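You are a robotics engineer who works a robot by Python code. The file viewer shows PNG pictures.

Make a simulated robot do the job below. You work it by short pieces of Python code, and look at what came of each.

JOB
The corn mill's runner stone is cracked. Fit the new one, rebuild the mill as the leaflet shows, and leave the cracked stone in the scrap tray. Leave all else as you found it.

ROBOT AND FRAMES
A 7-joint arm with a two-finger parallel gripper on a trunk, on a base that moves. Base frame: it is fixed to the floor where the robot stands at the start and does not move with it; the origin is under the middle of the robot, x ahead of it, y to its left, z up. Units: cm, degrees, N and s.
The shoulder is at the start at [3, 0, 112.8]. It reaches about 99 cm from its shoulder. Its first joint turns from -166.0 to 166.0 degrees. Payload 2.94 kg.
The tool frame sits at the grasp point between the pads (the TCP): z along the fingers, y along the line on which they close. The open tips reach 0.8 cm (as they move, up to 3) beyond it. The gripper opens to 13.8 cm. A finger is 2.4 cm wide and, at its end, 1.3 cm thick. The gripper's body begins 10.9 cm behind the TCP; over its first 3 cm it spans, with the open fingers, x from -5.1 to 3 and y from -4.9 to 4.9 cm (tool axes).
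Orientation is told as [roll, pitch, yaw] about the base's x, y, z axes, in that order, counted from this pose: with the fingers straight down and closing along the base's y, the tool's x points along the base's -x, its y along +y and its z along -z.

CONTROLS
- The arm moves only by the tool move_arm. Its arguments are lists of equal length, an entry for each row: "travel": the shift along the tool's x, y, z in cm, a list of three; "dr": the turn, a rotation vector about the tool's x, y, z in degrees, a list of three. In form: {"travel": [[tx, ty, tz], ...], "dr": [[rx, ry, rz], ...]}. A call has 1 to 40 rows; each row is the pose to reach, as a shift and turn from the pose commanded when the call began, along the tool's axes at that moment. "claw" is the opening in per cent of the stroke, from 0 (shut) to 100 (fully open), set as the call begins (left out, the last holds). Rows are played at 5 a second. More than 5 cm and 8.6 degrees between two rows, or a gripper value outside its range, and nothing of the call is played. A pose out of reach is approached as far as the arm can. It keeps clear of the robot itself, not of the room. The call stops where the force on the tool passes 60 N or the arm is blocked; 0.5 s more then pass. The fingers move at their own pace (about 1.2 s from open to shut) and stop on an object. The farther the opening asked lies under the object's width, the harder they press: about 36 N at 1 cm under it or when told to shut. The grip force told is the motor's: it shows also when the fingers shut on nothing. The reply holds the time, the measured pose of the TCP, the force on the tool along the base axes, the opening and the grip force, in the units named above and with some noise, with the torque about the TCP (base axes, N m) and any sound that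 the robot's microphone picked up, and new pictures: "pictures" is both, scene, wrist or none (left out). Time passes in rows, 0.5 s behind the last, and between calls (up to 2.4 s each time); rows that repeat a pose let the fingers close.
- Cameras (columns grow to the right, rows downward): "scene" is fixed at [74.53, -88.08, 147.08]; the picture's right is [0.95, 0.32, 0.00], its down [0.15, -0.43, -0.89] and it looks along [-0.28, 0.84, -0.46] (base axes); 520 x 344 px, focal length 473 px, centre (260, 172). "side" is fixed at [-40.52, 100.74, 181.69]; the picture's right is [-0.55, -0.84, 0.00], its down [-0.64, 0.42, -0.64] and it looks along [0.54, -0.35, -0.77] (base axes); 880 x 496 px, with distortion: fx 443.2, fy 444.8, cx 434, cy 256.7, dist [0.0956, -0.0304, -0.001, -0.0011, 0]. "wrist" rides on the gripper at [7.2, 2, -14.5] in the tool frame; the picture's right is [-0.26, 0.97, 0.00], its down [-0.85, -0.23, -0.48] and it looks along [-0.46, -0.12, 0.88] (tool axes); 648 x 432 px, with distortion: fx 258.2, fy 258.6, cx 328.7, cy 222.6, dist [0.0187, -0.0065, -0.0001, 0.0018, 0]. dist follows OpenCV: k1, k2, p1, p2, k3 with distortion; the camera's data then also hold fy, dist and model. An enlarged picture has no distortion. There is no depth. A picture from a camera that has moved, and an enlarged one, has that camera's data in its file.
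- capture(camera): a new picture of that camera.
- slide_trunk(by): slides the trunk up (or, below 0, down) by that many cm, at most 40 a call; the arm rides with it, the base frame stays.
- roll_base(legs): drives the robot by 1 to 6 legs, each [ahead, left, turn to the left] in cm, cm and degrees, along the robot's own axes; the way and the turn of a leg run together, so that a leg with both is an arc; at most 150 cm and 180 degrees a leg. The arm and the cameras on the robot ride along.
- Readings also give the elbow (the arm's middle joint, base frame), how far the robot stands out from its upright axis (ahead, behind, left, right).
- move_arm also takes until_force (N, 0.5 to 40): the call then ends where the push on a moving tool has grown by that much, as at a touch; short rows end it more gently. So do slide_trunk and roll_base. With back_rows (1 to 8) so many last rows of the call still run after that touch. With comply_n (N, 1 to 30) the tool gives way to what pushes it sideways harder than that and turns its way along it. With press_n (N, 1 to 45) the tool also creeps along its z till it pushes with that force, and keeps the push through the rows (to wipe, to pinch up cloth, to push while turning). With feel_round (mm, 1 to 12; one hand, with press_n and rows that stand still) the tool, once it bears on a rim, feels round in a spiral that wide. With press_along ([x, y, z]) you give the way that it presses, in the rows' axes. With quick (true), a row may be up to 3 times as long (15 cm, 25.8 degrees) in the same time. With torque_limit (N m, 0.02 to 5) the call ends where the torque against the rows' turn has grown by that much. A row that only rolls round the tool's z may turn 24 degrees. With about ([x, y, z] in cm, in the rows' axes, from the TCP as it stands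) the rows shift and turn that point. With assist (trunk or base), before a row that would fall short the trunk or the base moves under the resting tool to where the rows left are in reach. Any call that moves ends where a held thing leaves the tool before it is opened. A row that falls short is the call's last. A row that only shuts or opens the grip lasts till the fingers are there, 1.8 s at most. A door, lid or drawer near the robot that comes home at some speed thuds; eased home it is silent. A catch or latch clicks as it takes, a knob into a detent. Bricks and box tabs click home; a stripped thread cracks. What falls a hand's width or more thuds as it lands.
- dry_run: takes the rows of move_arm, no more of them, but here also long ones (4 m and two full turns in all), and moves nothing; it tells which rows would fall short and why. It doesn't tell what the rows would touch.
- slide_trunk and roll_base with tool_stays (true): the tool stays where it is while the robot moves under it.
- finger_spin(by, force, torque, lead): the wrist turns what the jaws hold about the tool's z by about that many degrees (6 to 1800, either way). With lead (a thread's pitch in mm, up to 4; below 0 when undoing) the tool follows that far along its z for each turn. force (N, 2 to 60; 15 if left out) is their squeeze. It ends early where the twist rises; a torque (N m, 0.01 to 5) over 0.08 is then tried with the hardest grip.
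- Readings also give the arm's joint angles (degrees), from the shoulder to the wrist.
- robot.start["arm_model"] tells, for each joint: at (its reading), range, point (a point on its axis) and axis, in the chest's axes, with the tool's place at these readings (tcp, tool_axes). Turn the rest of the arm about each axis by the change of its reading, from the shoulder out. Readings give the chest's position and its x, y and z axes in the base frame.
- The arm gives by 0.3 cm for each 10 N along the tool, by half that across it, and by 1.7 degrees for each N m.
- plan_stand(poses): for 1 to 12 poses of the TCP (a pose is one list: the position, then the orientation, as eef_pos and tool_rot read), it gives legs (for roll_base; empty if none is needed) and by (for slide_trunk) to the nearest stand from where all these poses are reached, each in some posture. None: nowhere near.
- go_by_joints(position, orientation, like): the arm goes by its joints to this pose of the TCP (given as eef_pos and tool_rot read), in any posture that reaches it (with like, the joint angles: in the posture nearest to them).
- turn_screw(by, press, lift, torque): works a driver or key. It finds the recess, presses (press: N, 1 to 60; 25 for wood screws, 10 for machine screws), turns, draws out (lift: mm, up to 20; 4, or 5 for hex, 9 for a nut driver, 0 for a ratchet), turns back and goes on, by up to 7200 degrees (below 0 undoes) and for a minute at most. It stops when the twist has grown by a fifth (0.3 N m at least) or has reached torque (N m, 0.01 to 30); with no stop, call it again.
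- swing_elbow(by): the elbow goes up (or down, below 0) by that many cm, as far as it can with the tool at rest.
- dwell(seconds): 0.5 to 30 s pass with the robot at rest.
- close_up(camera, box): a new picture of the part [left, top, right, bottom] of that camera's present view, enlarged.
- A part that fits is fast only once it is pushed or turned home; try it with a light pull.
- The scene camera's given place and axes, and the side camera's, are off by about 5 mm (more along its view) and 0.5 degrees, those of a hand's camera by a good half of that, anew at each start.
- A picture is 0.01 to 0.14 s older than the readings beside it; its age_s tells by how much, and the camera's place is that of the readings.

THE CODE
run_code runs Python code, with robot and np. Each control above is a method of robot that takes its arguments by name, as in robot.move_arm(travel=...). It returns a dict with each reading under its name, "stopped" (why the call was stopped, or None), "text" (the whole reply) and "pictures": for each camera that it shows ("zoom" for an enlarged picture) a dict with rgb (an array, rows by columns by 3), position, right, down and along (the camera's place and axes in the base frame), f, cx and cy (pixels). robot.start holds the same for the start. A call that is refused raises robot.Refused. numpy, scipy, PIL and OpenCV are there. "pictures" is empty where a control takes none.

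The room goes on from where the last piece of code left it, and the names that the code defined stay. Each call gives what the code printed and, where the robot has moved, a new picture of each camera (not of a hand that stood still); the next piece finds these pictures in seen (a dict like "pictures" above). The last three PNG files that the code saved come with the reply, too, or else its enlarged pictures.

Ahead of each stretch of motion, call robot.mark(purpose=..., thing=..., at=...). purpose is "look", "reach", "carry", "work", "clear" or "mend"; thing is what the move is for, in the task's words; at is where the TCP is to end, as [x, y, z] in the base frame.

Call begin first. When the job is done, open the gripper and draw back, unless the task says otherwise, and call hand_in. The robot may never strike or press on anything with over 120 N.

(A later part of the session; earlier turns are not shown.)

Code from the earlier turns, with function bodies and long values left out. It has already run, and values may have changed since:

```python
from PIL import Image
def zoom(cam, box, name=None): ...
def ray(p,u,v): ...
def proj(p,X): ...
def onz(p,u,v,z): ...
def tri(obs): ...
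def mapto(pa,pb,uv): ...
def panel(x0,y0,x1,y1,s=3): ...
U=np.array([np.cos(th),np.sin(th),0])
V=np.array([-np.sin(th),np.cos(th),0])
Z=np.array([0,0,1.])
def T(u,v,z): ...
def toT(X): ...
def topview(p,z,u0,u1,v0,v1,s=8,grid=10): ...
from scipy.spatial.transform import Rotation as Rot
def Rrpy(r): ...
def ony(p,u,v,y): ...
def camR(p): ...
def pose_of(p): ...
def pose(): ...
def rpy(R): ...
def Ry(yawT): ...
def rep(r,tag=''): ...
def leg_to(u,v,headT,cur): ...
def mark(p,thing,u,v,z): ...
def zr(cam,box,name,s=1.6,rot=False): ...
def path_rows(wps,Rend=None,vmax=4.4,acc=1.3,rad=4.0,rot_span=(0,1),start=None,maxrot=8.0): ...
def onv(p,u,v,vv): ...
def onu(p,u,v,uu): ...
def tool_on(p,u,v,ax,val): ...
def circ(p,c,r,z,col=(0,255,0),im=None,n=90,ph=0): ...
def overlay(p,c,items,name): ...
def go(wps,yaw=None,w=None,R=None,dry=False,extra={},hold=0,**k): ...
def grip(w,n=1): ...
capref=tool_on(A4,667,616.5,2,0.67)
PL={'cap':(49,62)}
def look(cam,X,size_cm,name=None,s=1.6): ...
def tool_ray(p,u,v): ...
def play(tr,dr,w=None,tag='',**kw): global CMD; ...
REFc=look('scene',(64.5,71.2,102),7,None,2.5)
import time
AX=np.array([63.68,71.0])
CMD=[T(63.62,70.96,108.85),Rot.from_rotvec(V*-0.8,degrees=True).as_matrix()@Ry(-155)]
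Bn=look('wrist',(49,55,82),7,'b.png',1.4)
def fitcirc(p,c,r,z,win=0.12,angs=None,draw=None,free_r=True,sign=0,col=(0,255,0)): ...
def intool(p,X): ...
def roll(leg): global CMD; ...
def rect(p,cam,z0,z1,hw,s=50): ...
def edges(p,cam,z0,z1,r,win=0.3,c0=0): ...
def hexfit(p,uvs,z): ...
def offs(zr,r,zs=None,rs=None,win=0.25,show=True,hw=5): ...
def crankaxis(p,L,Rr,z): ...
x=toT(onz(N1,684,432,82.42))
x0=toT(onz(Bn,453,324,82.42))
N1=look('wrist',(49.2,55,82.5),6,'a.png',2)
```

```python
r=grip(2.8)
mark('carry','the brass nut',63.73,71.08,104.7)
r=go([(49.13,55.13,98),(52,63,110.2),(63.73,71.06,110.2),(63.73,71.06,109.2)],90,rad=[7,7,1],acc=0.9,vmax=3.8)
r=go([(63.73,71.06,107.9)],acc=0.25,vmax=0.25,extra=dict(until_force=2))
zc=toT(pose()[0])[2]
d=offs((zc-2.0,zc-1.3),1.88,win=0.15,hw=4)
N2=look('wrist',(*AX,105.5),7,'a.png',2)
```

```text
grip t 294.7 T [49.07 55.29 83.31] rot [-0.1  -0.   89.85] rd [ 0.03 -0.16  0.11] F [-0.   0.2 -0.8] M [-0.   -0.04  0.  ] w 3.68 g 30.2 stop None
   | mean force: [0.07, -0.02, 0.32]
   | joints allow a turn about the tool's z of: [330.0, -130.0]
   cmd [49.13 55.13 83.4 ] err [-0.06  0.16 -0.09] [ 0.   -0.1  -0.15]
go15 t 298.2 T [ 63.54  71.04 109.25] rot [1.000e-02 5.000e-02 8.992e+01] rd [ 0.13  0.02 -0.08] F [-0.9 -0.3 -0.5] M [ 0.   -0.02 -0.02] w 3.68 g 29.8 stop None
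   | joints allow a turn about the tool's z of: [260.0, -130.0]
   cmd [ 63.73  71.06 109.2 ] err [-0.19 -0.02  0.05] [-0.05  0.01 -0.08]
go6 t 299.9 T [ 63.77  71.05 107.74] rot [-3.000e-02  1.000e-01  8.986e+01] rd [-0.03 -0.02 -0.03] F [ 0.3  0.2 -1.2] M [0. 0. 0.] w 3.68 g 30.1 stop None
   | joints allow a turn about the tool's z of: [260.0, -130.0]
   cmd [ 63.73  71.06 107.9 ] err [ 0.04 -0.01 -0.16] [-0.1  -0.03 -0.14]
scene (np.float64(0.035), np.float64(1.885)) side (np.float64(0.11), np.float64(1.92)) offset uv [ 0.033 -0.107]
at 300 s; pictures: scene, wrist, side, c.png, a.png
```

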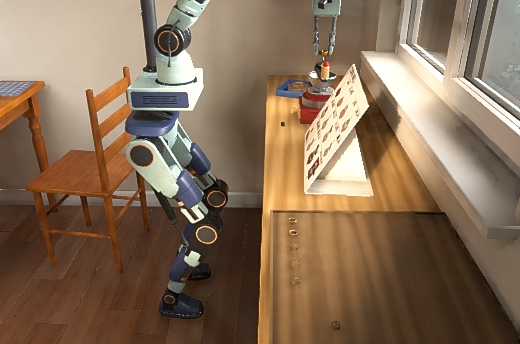

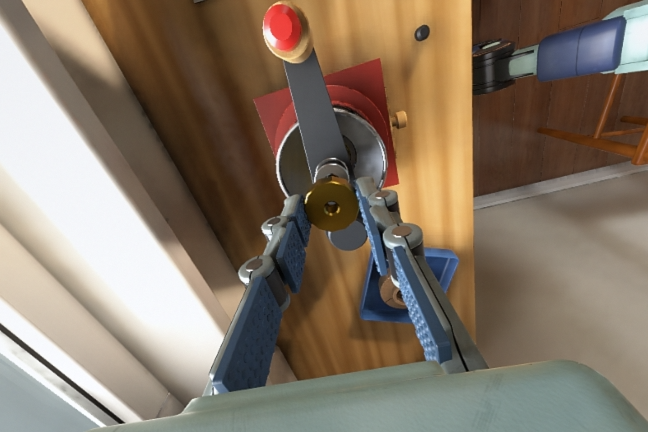

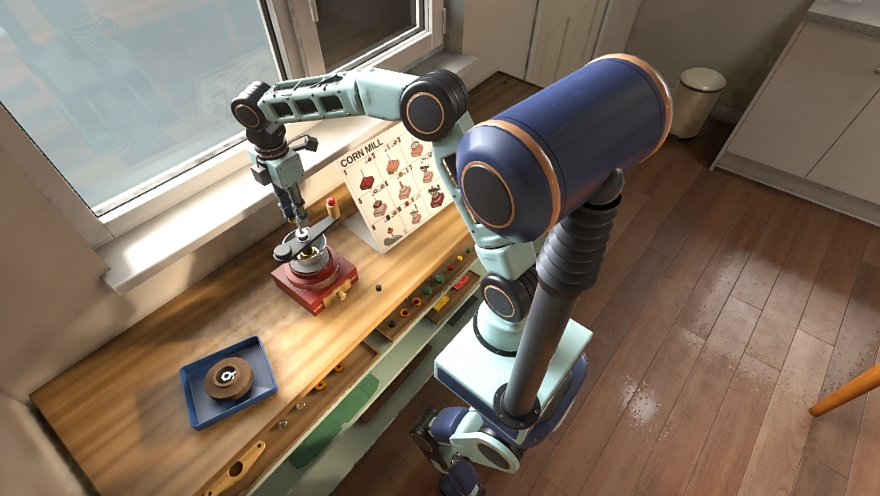

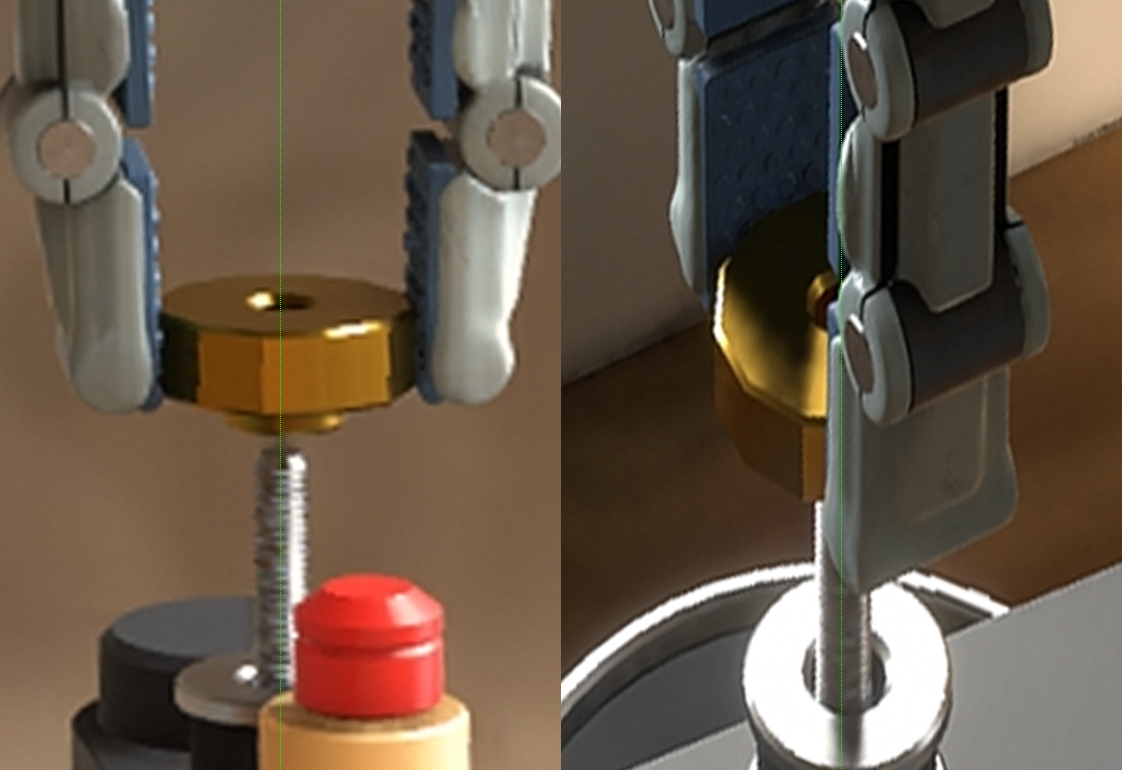

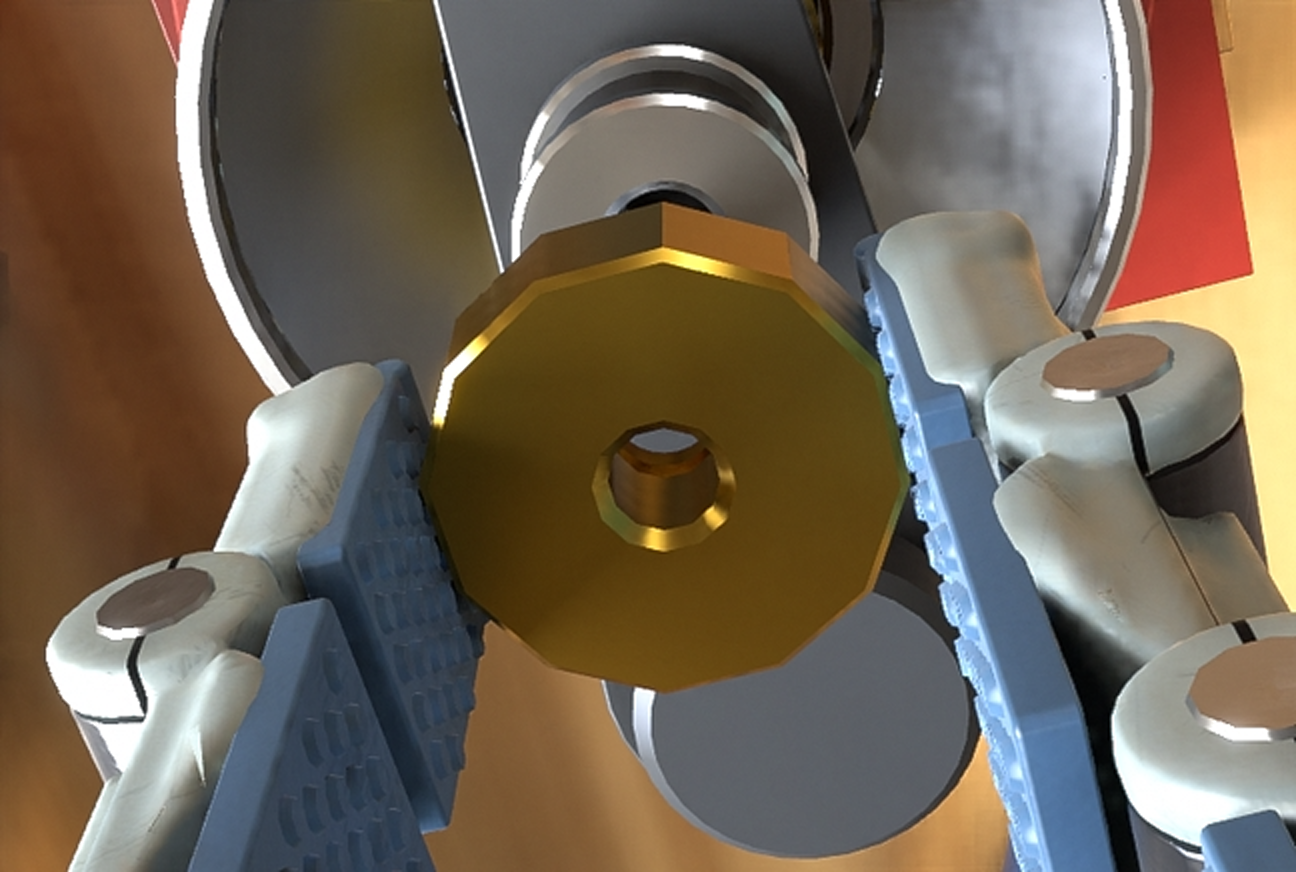

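```python
r=go([(63.71,71.07,107.7),(63.71,71.07,104.0)],acc=0.2,vmax=0.2,rad=0.1,extra=dict(until_force=3.5))
N2=look('wrist',(*AX,103.5),6,'a.png',1.6)
c1=look('scene',(64.5,71.2,102),7,None,2.5)
Image.fromarray(np.hstack([REFc['rgb'][:,250:1050],c1['rgb'][:,250:1050]])).save('c.png')
```

```text
go20 t 304.0 T [ 63.65  71.07 104.72] rot [-0.1  -0.   89.82] rd [ 0.11  0.06 -0.01] F [-0.7 -0.1  0.3] M [0.04 0.02 0.  ] w 3.68 g 29.7 stop stopped in row 18: the force on the tool changed by as much as was asked; the commanded pose now lies on the row's line, as far along as the tool got
   | joints allow a turn about the tool's z of: [260.0, -130.0]
   | stopped in row 18: the force on the tool changed by as much as was asked; the commanded pose now lies on the row's line, as far along as the tool got
   cmd [ 63.71  71.07 104.72] err [-0.06  0.   -0.  ] [ 0.   -0.1  -0.18]
at 304 s; pictures: scene, wrist, side, a.png, c.png
```

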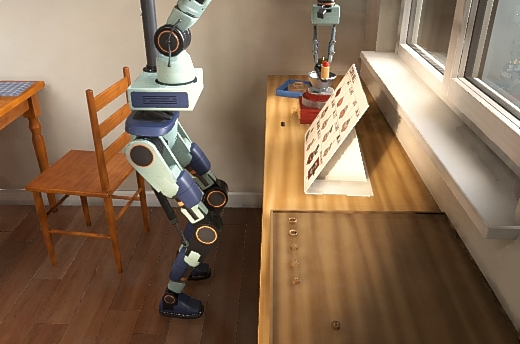

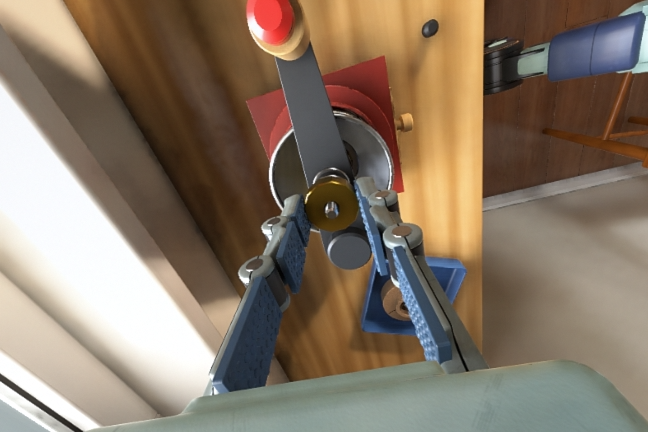

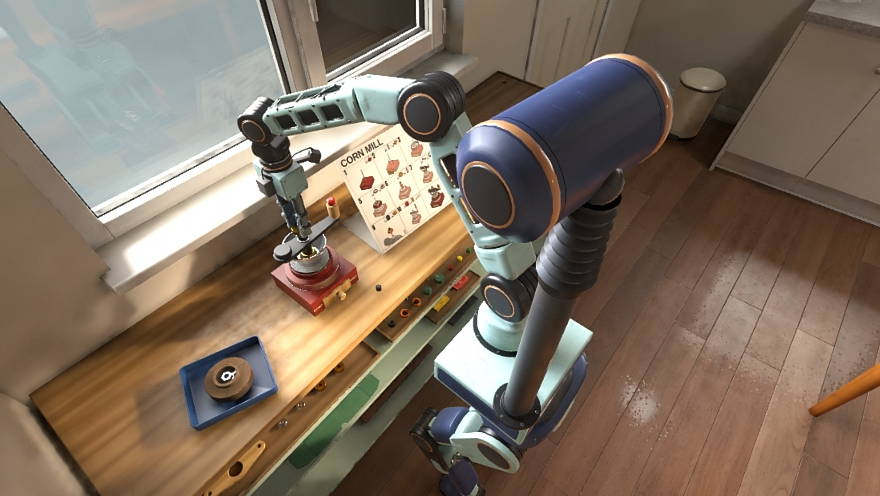

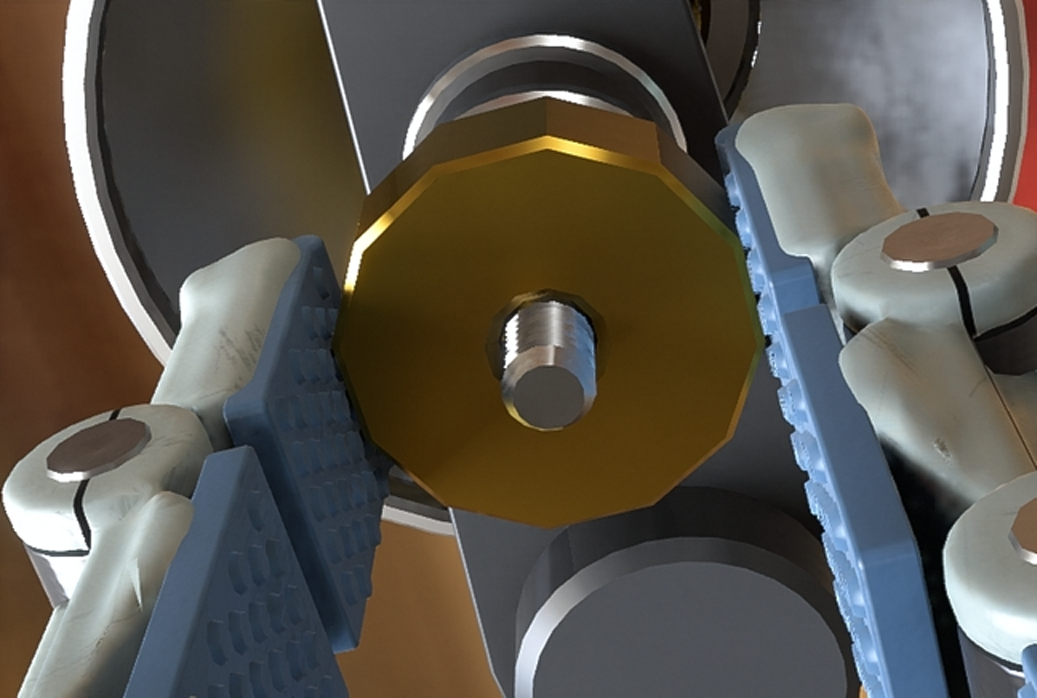

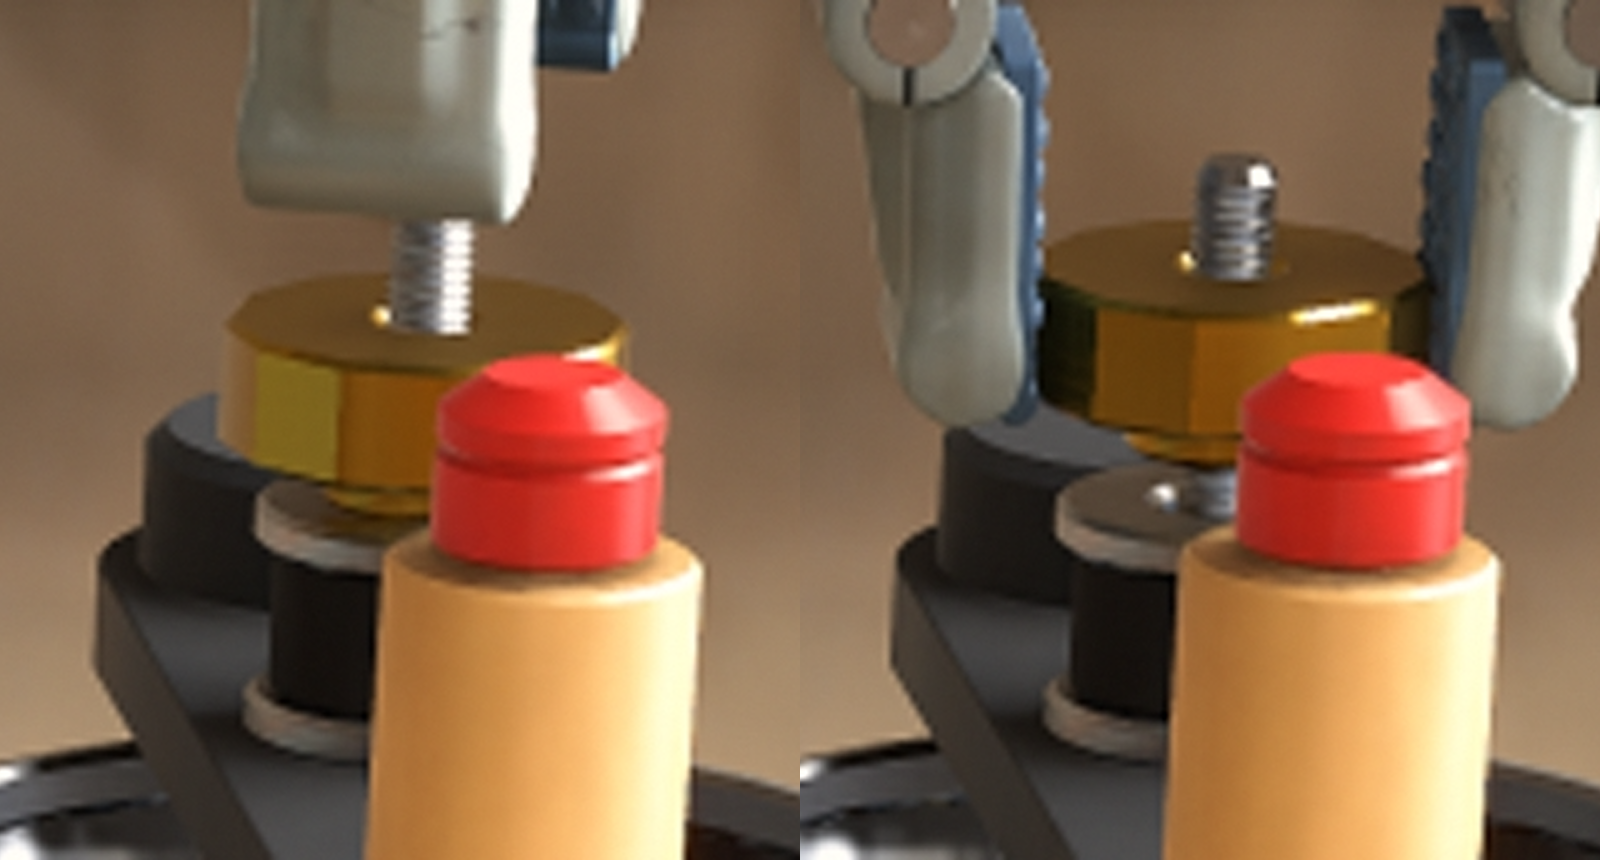

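```python
P,R=pose(); print(toT(P), toT(CMD[0]))
c1=look('scene',(64.5,71.2,102),7,None,2.5)
from PIL import Image
Image.fromarray(np.hstack([REFc['rgb'][:,250:1050],c1['rgb'][:,250:1050]])).save('a.png')
```

```text
[ 63.65343986  71.07278416 104.72376248] [ 63.71007449  71.06996934 104.72376284]
at 304 s; pictures: a.png
```

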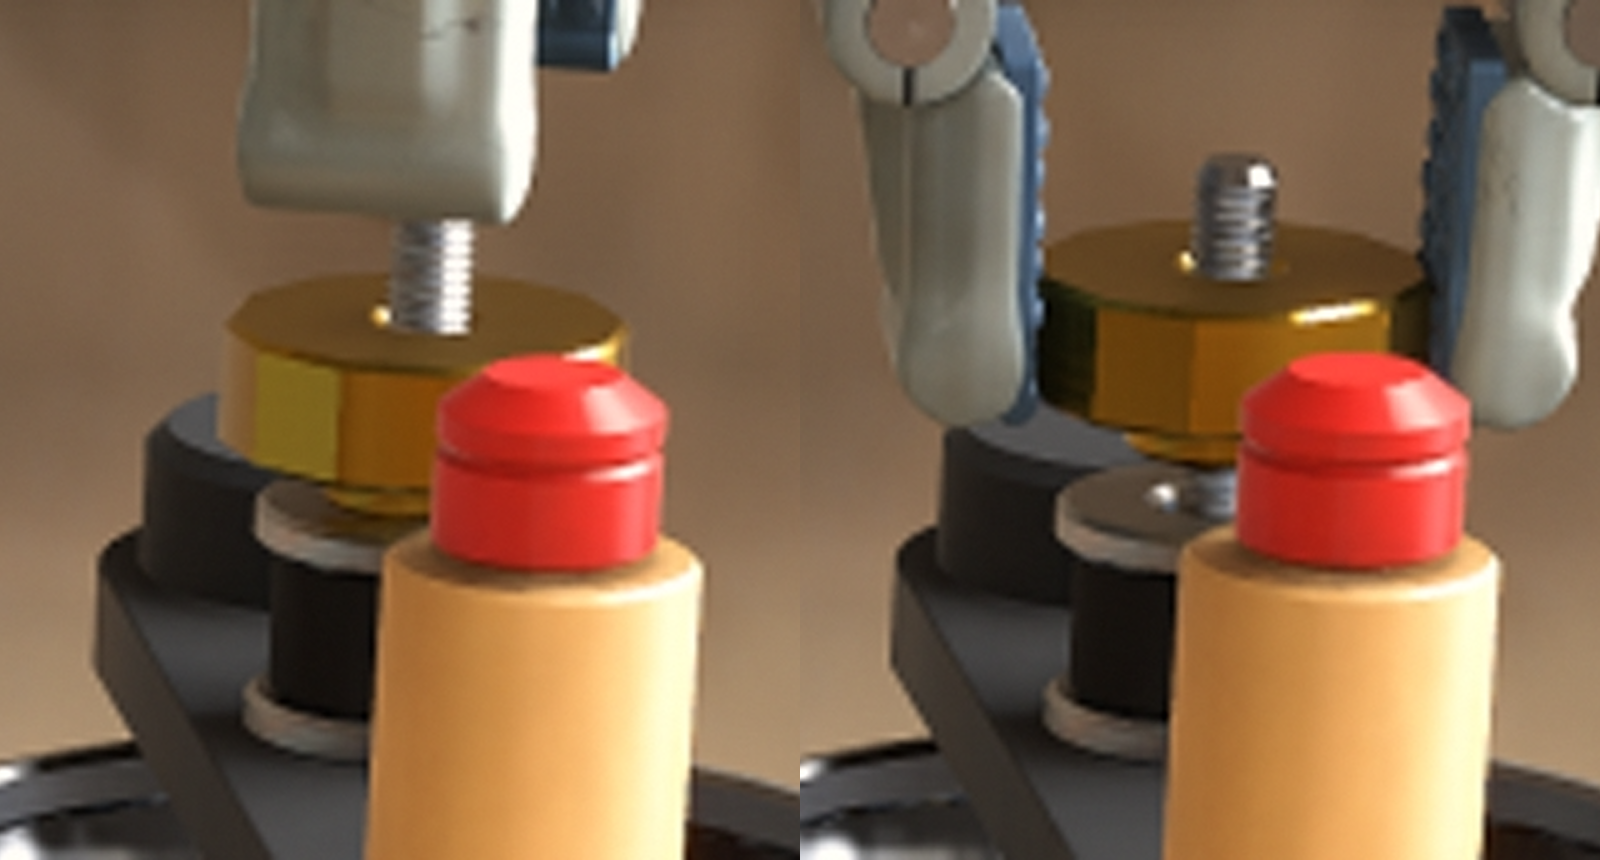

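```python
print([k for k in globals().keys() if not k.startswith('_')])
import os
print(os.listdir('.'))
c=look('side',(63,30.5,94),50,'a.png',2.0)
```

```text
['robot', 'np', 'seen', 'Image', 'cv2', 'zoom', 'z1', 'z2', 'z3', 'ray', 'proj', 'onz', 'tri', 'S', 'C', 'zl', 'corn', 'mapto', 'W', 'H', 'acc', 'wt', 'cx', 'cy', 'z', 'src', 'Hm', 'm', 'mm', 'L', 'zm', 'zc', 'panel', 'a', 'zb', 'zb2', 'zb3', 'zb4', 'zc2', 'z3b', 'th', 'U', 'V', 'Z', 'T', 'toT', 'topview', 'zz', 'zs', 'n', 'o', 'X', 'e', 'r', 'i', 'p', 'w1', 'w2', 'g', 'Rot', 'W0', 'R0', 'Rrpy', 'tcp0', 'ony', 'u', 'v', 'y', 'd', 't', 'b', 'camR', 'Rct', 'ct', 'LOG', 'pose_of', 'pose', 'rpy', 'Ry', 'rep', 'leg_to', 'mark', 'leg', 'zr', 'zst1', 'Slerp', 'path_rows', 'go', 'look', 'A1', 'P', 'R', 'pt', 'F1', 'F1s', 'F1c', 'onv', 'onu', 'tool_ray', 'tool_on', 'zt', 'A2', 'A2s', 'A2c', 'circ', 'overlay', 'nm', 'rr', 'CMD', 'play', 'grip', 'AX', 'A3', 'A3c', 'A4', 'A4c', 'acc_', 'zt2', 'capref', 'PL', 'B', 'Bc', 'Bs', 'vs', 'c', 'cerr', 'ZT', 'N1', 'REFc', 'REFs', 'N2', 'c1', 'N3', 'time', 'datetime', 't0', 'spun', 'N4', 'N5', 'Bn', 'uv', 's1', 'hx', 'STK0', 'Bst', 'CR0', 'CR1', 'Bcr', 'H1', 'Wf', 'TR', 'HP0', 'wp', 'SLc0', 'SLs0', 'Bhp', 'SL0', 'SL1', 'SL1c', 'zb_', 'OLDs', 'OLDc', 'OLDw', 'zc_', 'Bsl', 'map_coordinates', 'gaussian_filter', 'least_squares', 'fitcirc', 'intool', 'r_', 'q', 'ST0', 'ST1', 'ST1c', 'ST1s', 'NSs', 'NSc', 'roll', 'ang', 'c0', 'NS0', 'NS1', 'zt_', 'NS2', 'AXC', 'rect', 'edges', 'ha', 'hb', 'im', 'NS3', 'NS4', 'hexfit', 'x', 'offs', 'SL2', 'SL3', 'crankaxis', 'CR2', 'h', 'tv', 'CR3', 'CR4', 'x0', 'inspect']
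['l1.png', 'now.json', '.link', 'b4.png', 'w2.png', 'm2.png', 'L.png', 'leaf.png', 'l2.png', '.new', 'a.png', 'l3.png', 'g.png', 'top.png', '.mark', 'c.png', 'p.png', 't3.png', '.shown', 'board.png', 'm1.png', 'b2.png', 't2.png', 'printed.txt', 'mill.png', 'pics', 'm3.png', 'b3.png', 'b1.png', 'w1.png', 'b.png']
at 304 s; pictures: a.png
```

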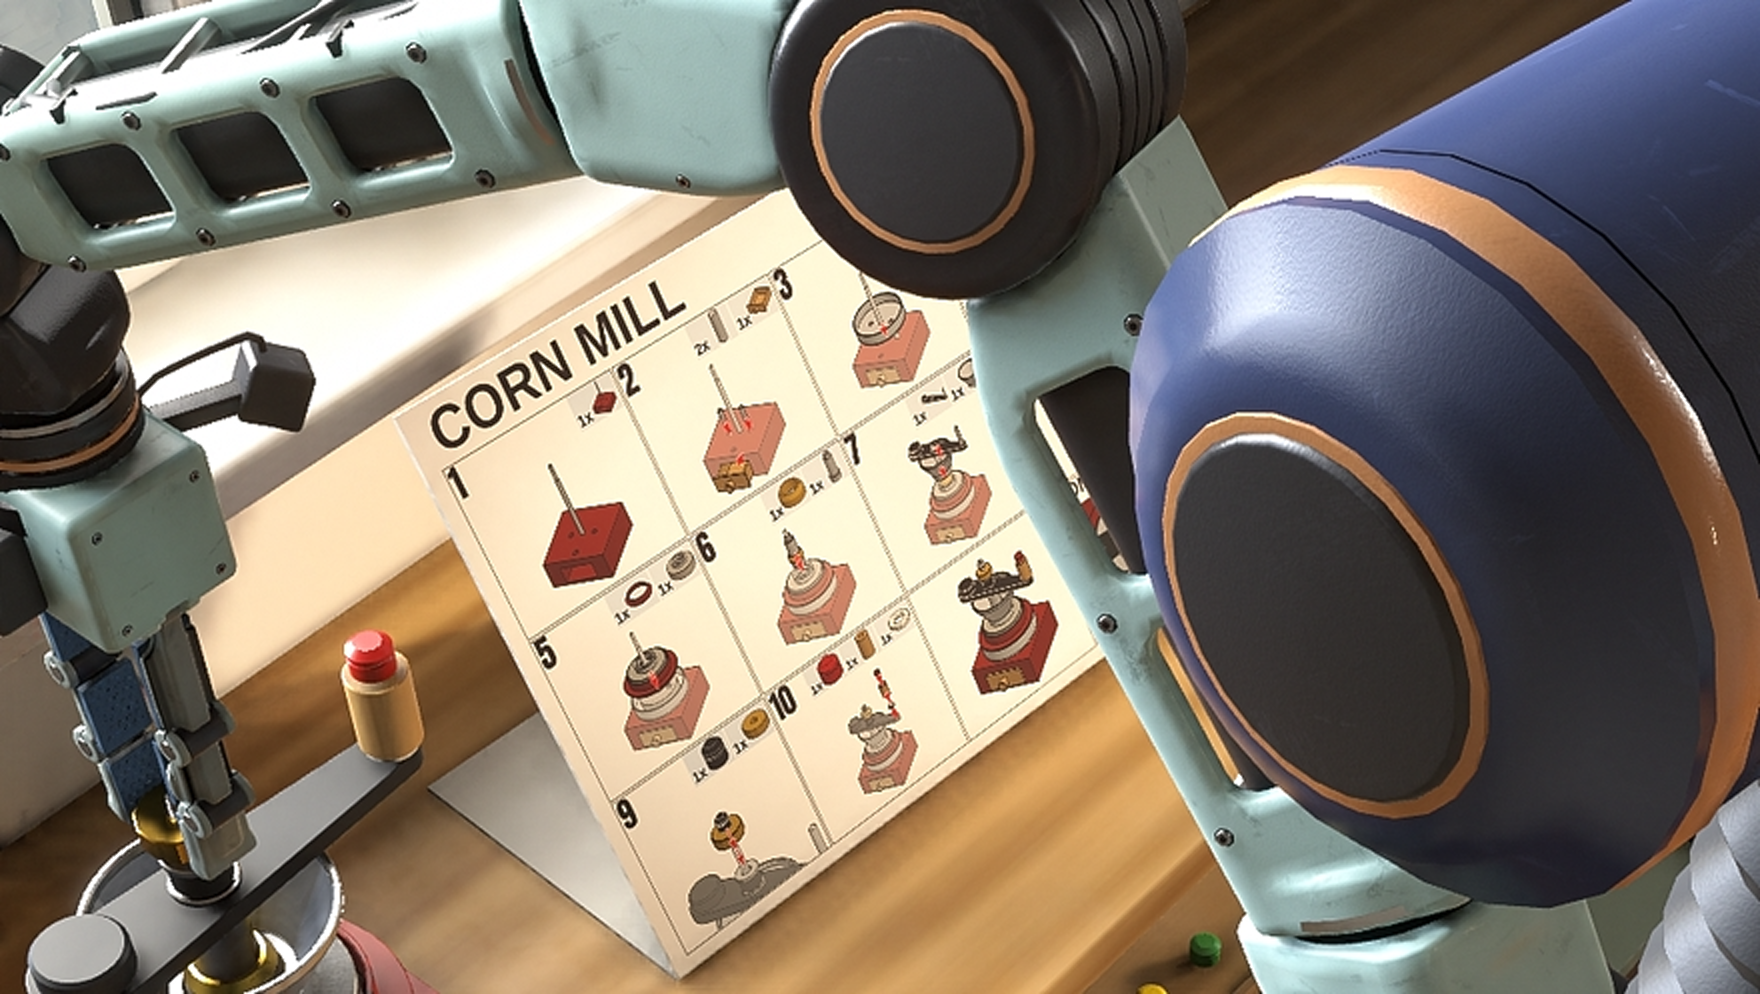

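```python
mark('work','the brass nut (screw it on)',63.7,71.05,104.15)
t0=time.time()
r=robot.finger_spin(by=1800,force=20,lead=1.25)
print(time.time()-t0)
rep(r,'spin'); print(r['text'])
CMD=list(pose())
c1=look('scene',(64.5,71.2,102),7,None,2.5)
Image.fromarray(np.hstack([REFc['rgb'][:,250:1050],c1['rgb'][:,250:1050]])).save('a.png')
s1=look('side',(63.8,71.2,100),22,'b.png',1.5)
```

```text
238.59124159812927
spin t 363.6 T [ 63.76  71.07 104.16] rot [-0.55  0.17  0.07] rd [0.01 0.   0.02] F [-0.9  0.1 -0.1] M [ 0.04 -0.02  0.01] w 5.53 g 0.1 stop it turns too hard, or the strokes slip, at about 0.35 N m
   | mean force: [-0.14, -0.15, 0.14]
   | fingers rolled: 1469.0
   | strokes: 11
   | stopped: it turns too hard, or the strokes slip, at about 0.35 N m
t: 363.6
eef_pos: [39.44, 86.96, 104.18]
tool_rot: [-0.7, 0.3, 17.7]
wrist_force: [-0.9, -0.2, -0.1]
mean force: [-0.14, -0.15, 0.14]
wrist_torque: [0.04, -0.01, 0.01]
gripper_width: 5.53
gripper_force: 0.1
joint angles: [-11.1, 30.3, 3.2, 83.2, -2.3, 67.0, 14.1]
elbow: [10.95, 69.99, 142.08]
trunk travel left (down, up): [-34.8, 10.6]
robot x, y, heading: [-10.37, 58.52, 16.9]
stands out: [61.2, 28.3, 28.3, 28.3]
chest position: [-10.59, 59.02, 112.75]
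chest axes: [[0.9567, 0.2911, 0.0], [-0.2911, 0.9567, 0.0], [0.0, 0.0, 1.0]]
fingers rolled: 1469.0
strokes: 11
stopped: it turns too hard, or the strokes slip, at about 0.35 N m
at 364 s; pictures: scene, wrist, side, a.png, b.png
```

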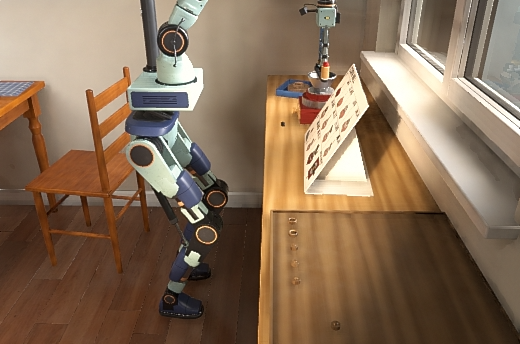

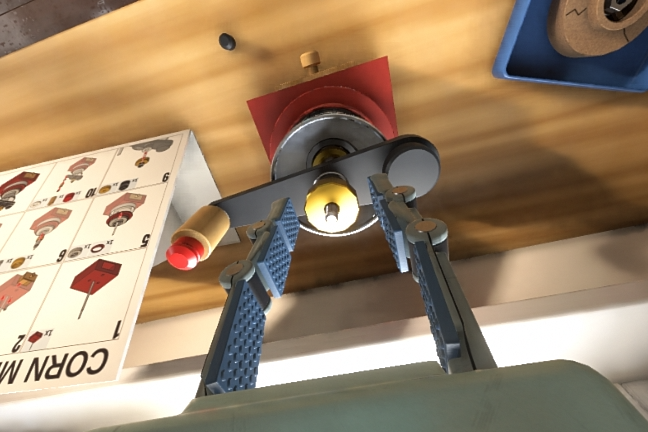

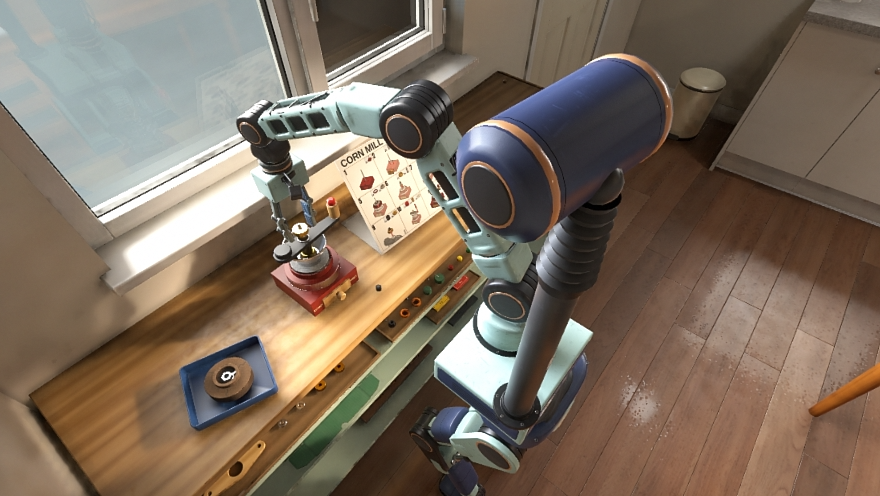

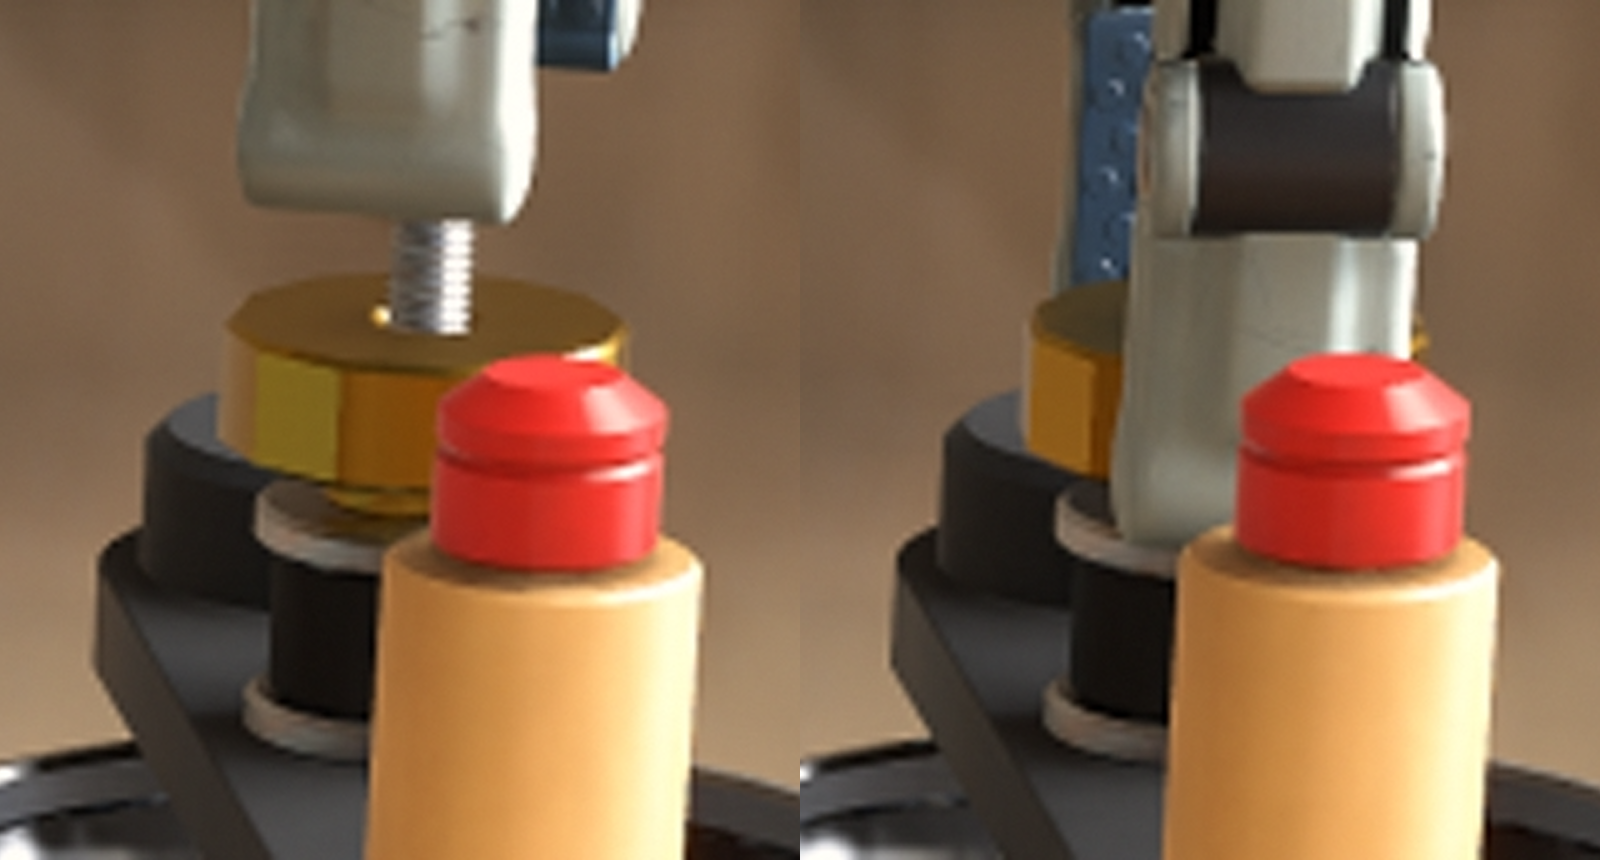

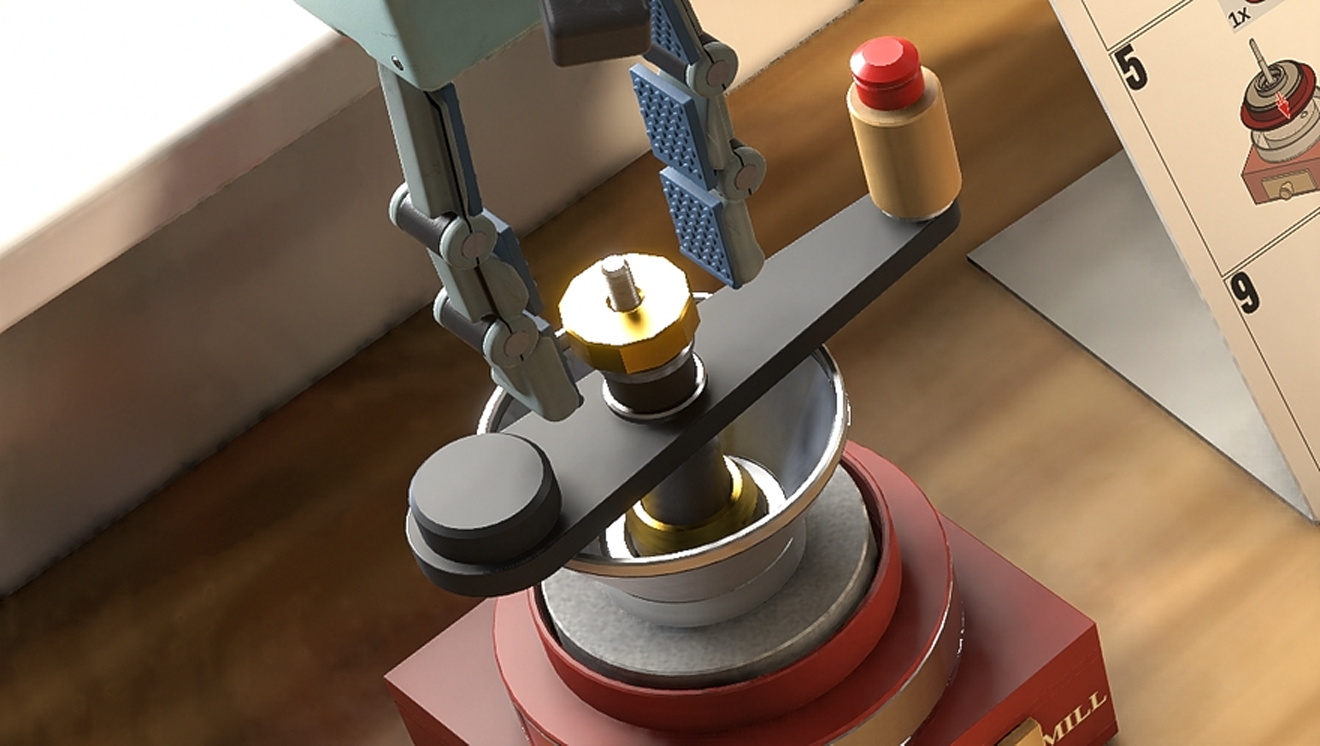

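```python
print(PL)
c=look('side',(49.1,61.75,81.5),8,'a.png',1.0)
c2=look('scene',(49.1,61.75,81.5),8,'b.png',1.5)
go([(63.75,71.07,108),(55,68,108),(49.1,61.75,99),(49.1,61.75,86.5)],yaw=0,dry=True)
Image.fromarray(capref['rgb']).save('c.png') if isinstance(capref,dict) else print(capref)
```

```text
{'cap': array([49.07242831, 61.73381821, 82.18      ]), 'nut_tcp': array([49.26225004, 54.99732851, 83.40483521]), 'stack_tcp': array([49.08911386, 47.92604568, 83.03225356]), 'crank_tcp': array([48.57329721, 82.03507071, 82.99966433]), 'hop_tcp': array([65.90278587, 86.13261574, 85.82529165]), 'sleeve_tcp': array([49.12415043, 39.94991237, 86.40923392])}
11 every row is in reach
[0.068094   0.07107109 0.67      ]
at 364 s; pictures: scene, wrist, side, a.png, b.png
```

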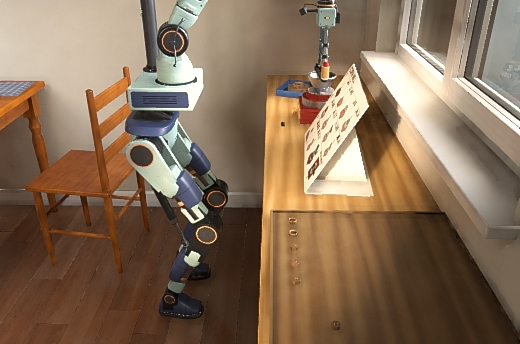

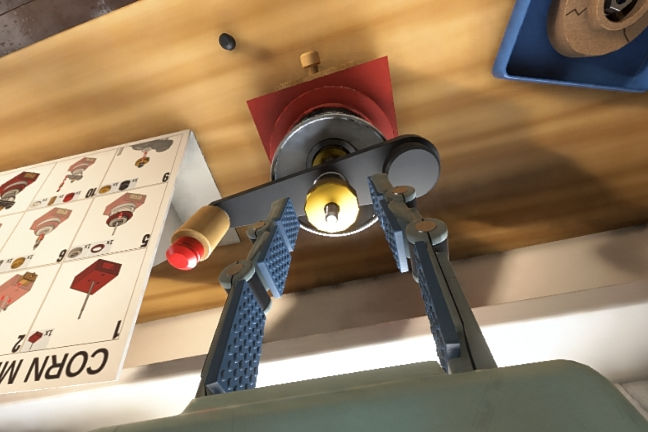

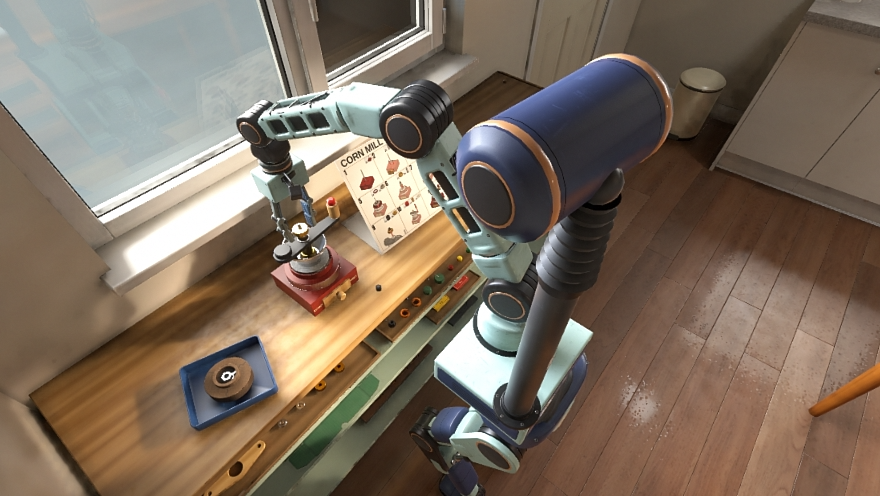

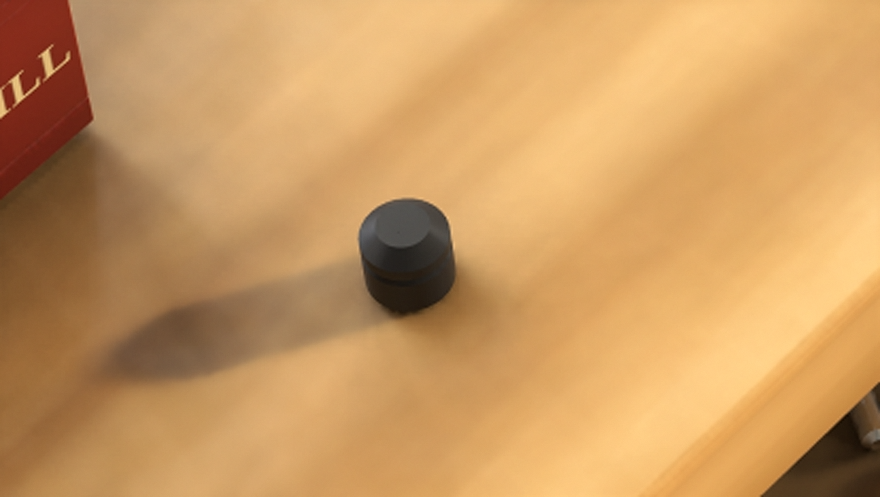

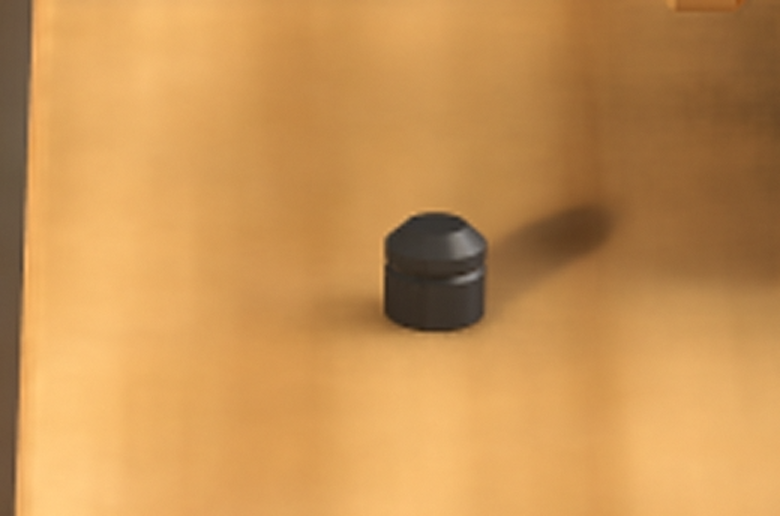

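```python
mark('reach','the black cap',49.1,61.75,82.98)
go([(63.75,71.07,108.3),(55,68.5,108),(49.1,61.75,99),(49.1,61.75,86.0)],yaw=0,rad=[2.0,4,5],acc=1.0)
K1=look('wrist',(49.1,61.75,81.8),7,None,1.8)
im=K1['rgb'].copy()
print(fitcirc(K1,(49.07,61.73),0.42,82.2,win=0.2,draw=im))
circ(K1,(49.1,61.75),0.8,80.65,(255,0,0),im=im)
Image.fromarray(im).save('b.png')
c1=look('scene',(64.5,71.2,102),7,None,2.5)
Image.fromarray(np.hstack([REFc['rgb'][:,250:1050],c1['rgb'][:,250:1050]])).save('a.png')
```

```text
go12 t 366.6 T [49.   61.74 86.02] rot [-0.01 -0.01 -0.38] rd [0.04 0.17 0.02] F [ 0.6 -0.4 -0.2] M [0.05 0.04 0.01] w 5.53 g 0.1 stop None
   | joints allow a turn about the tool's z of: [230.0, -230.0]
   cmd [49.1  61.75 86.  ] err [-0.11 -0.01  0.02] [-0.01 -0.01 -0.38]
(array([49.20842959, 61.69513232]), np.float64(0.47600800619920874), 0.9888888888888889)
at 367 s; pictures: scene, wrist, side, b.png, a.png
```

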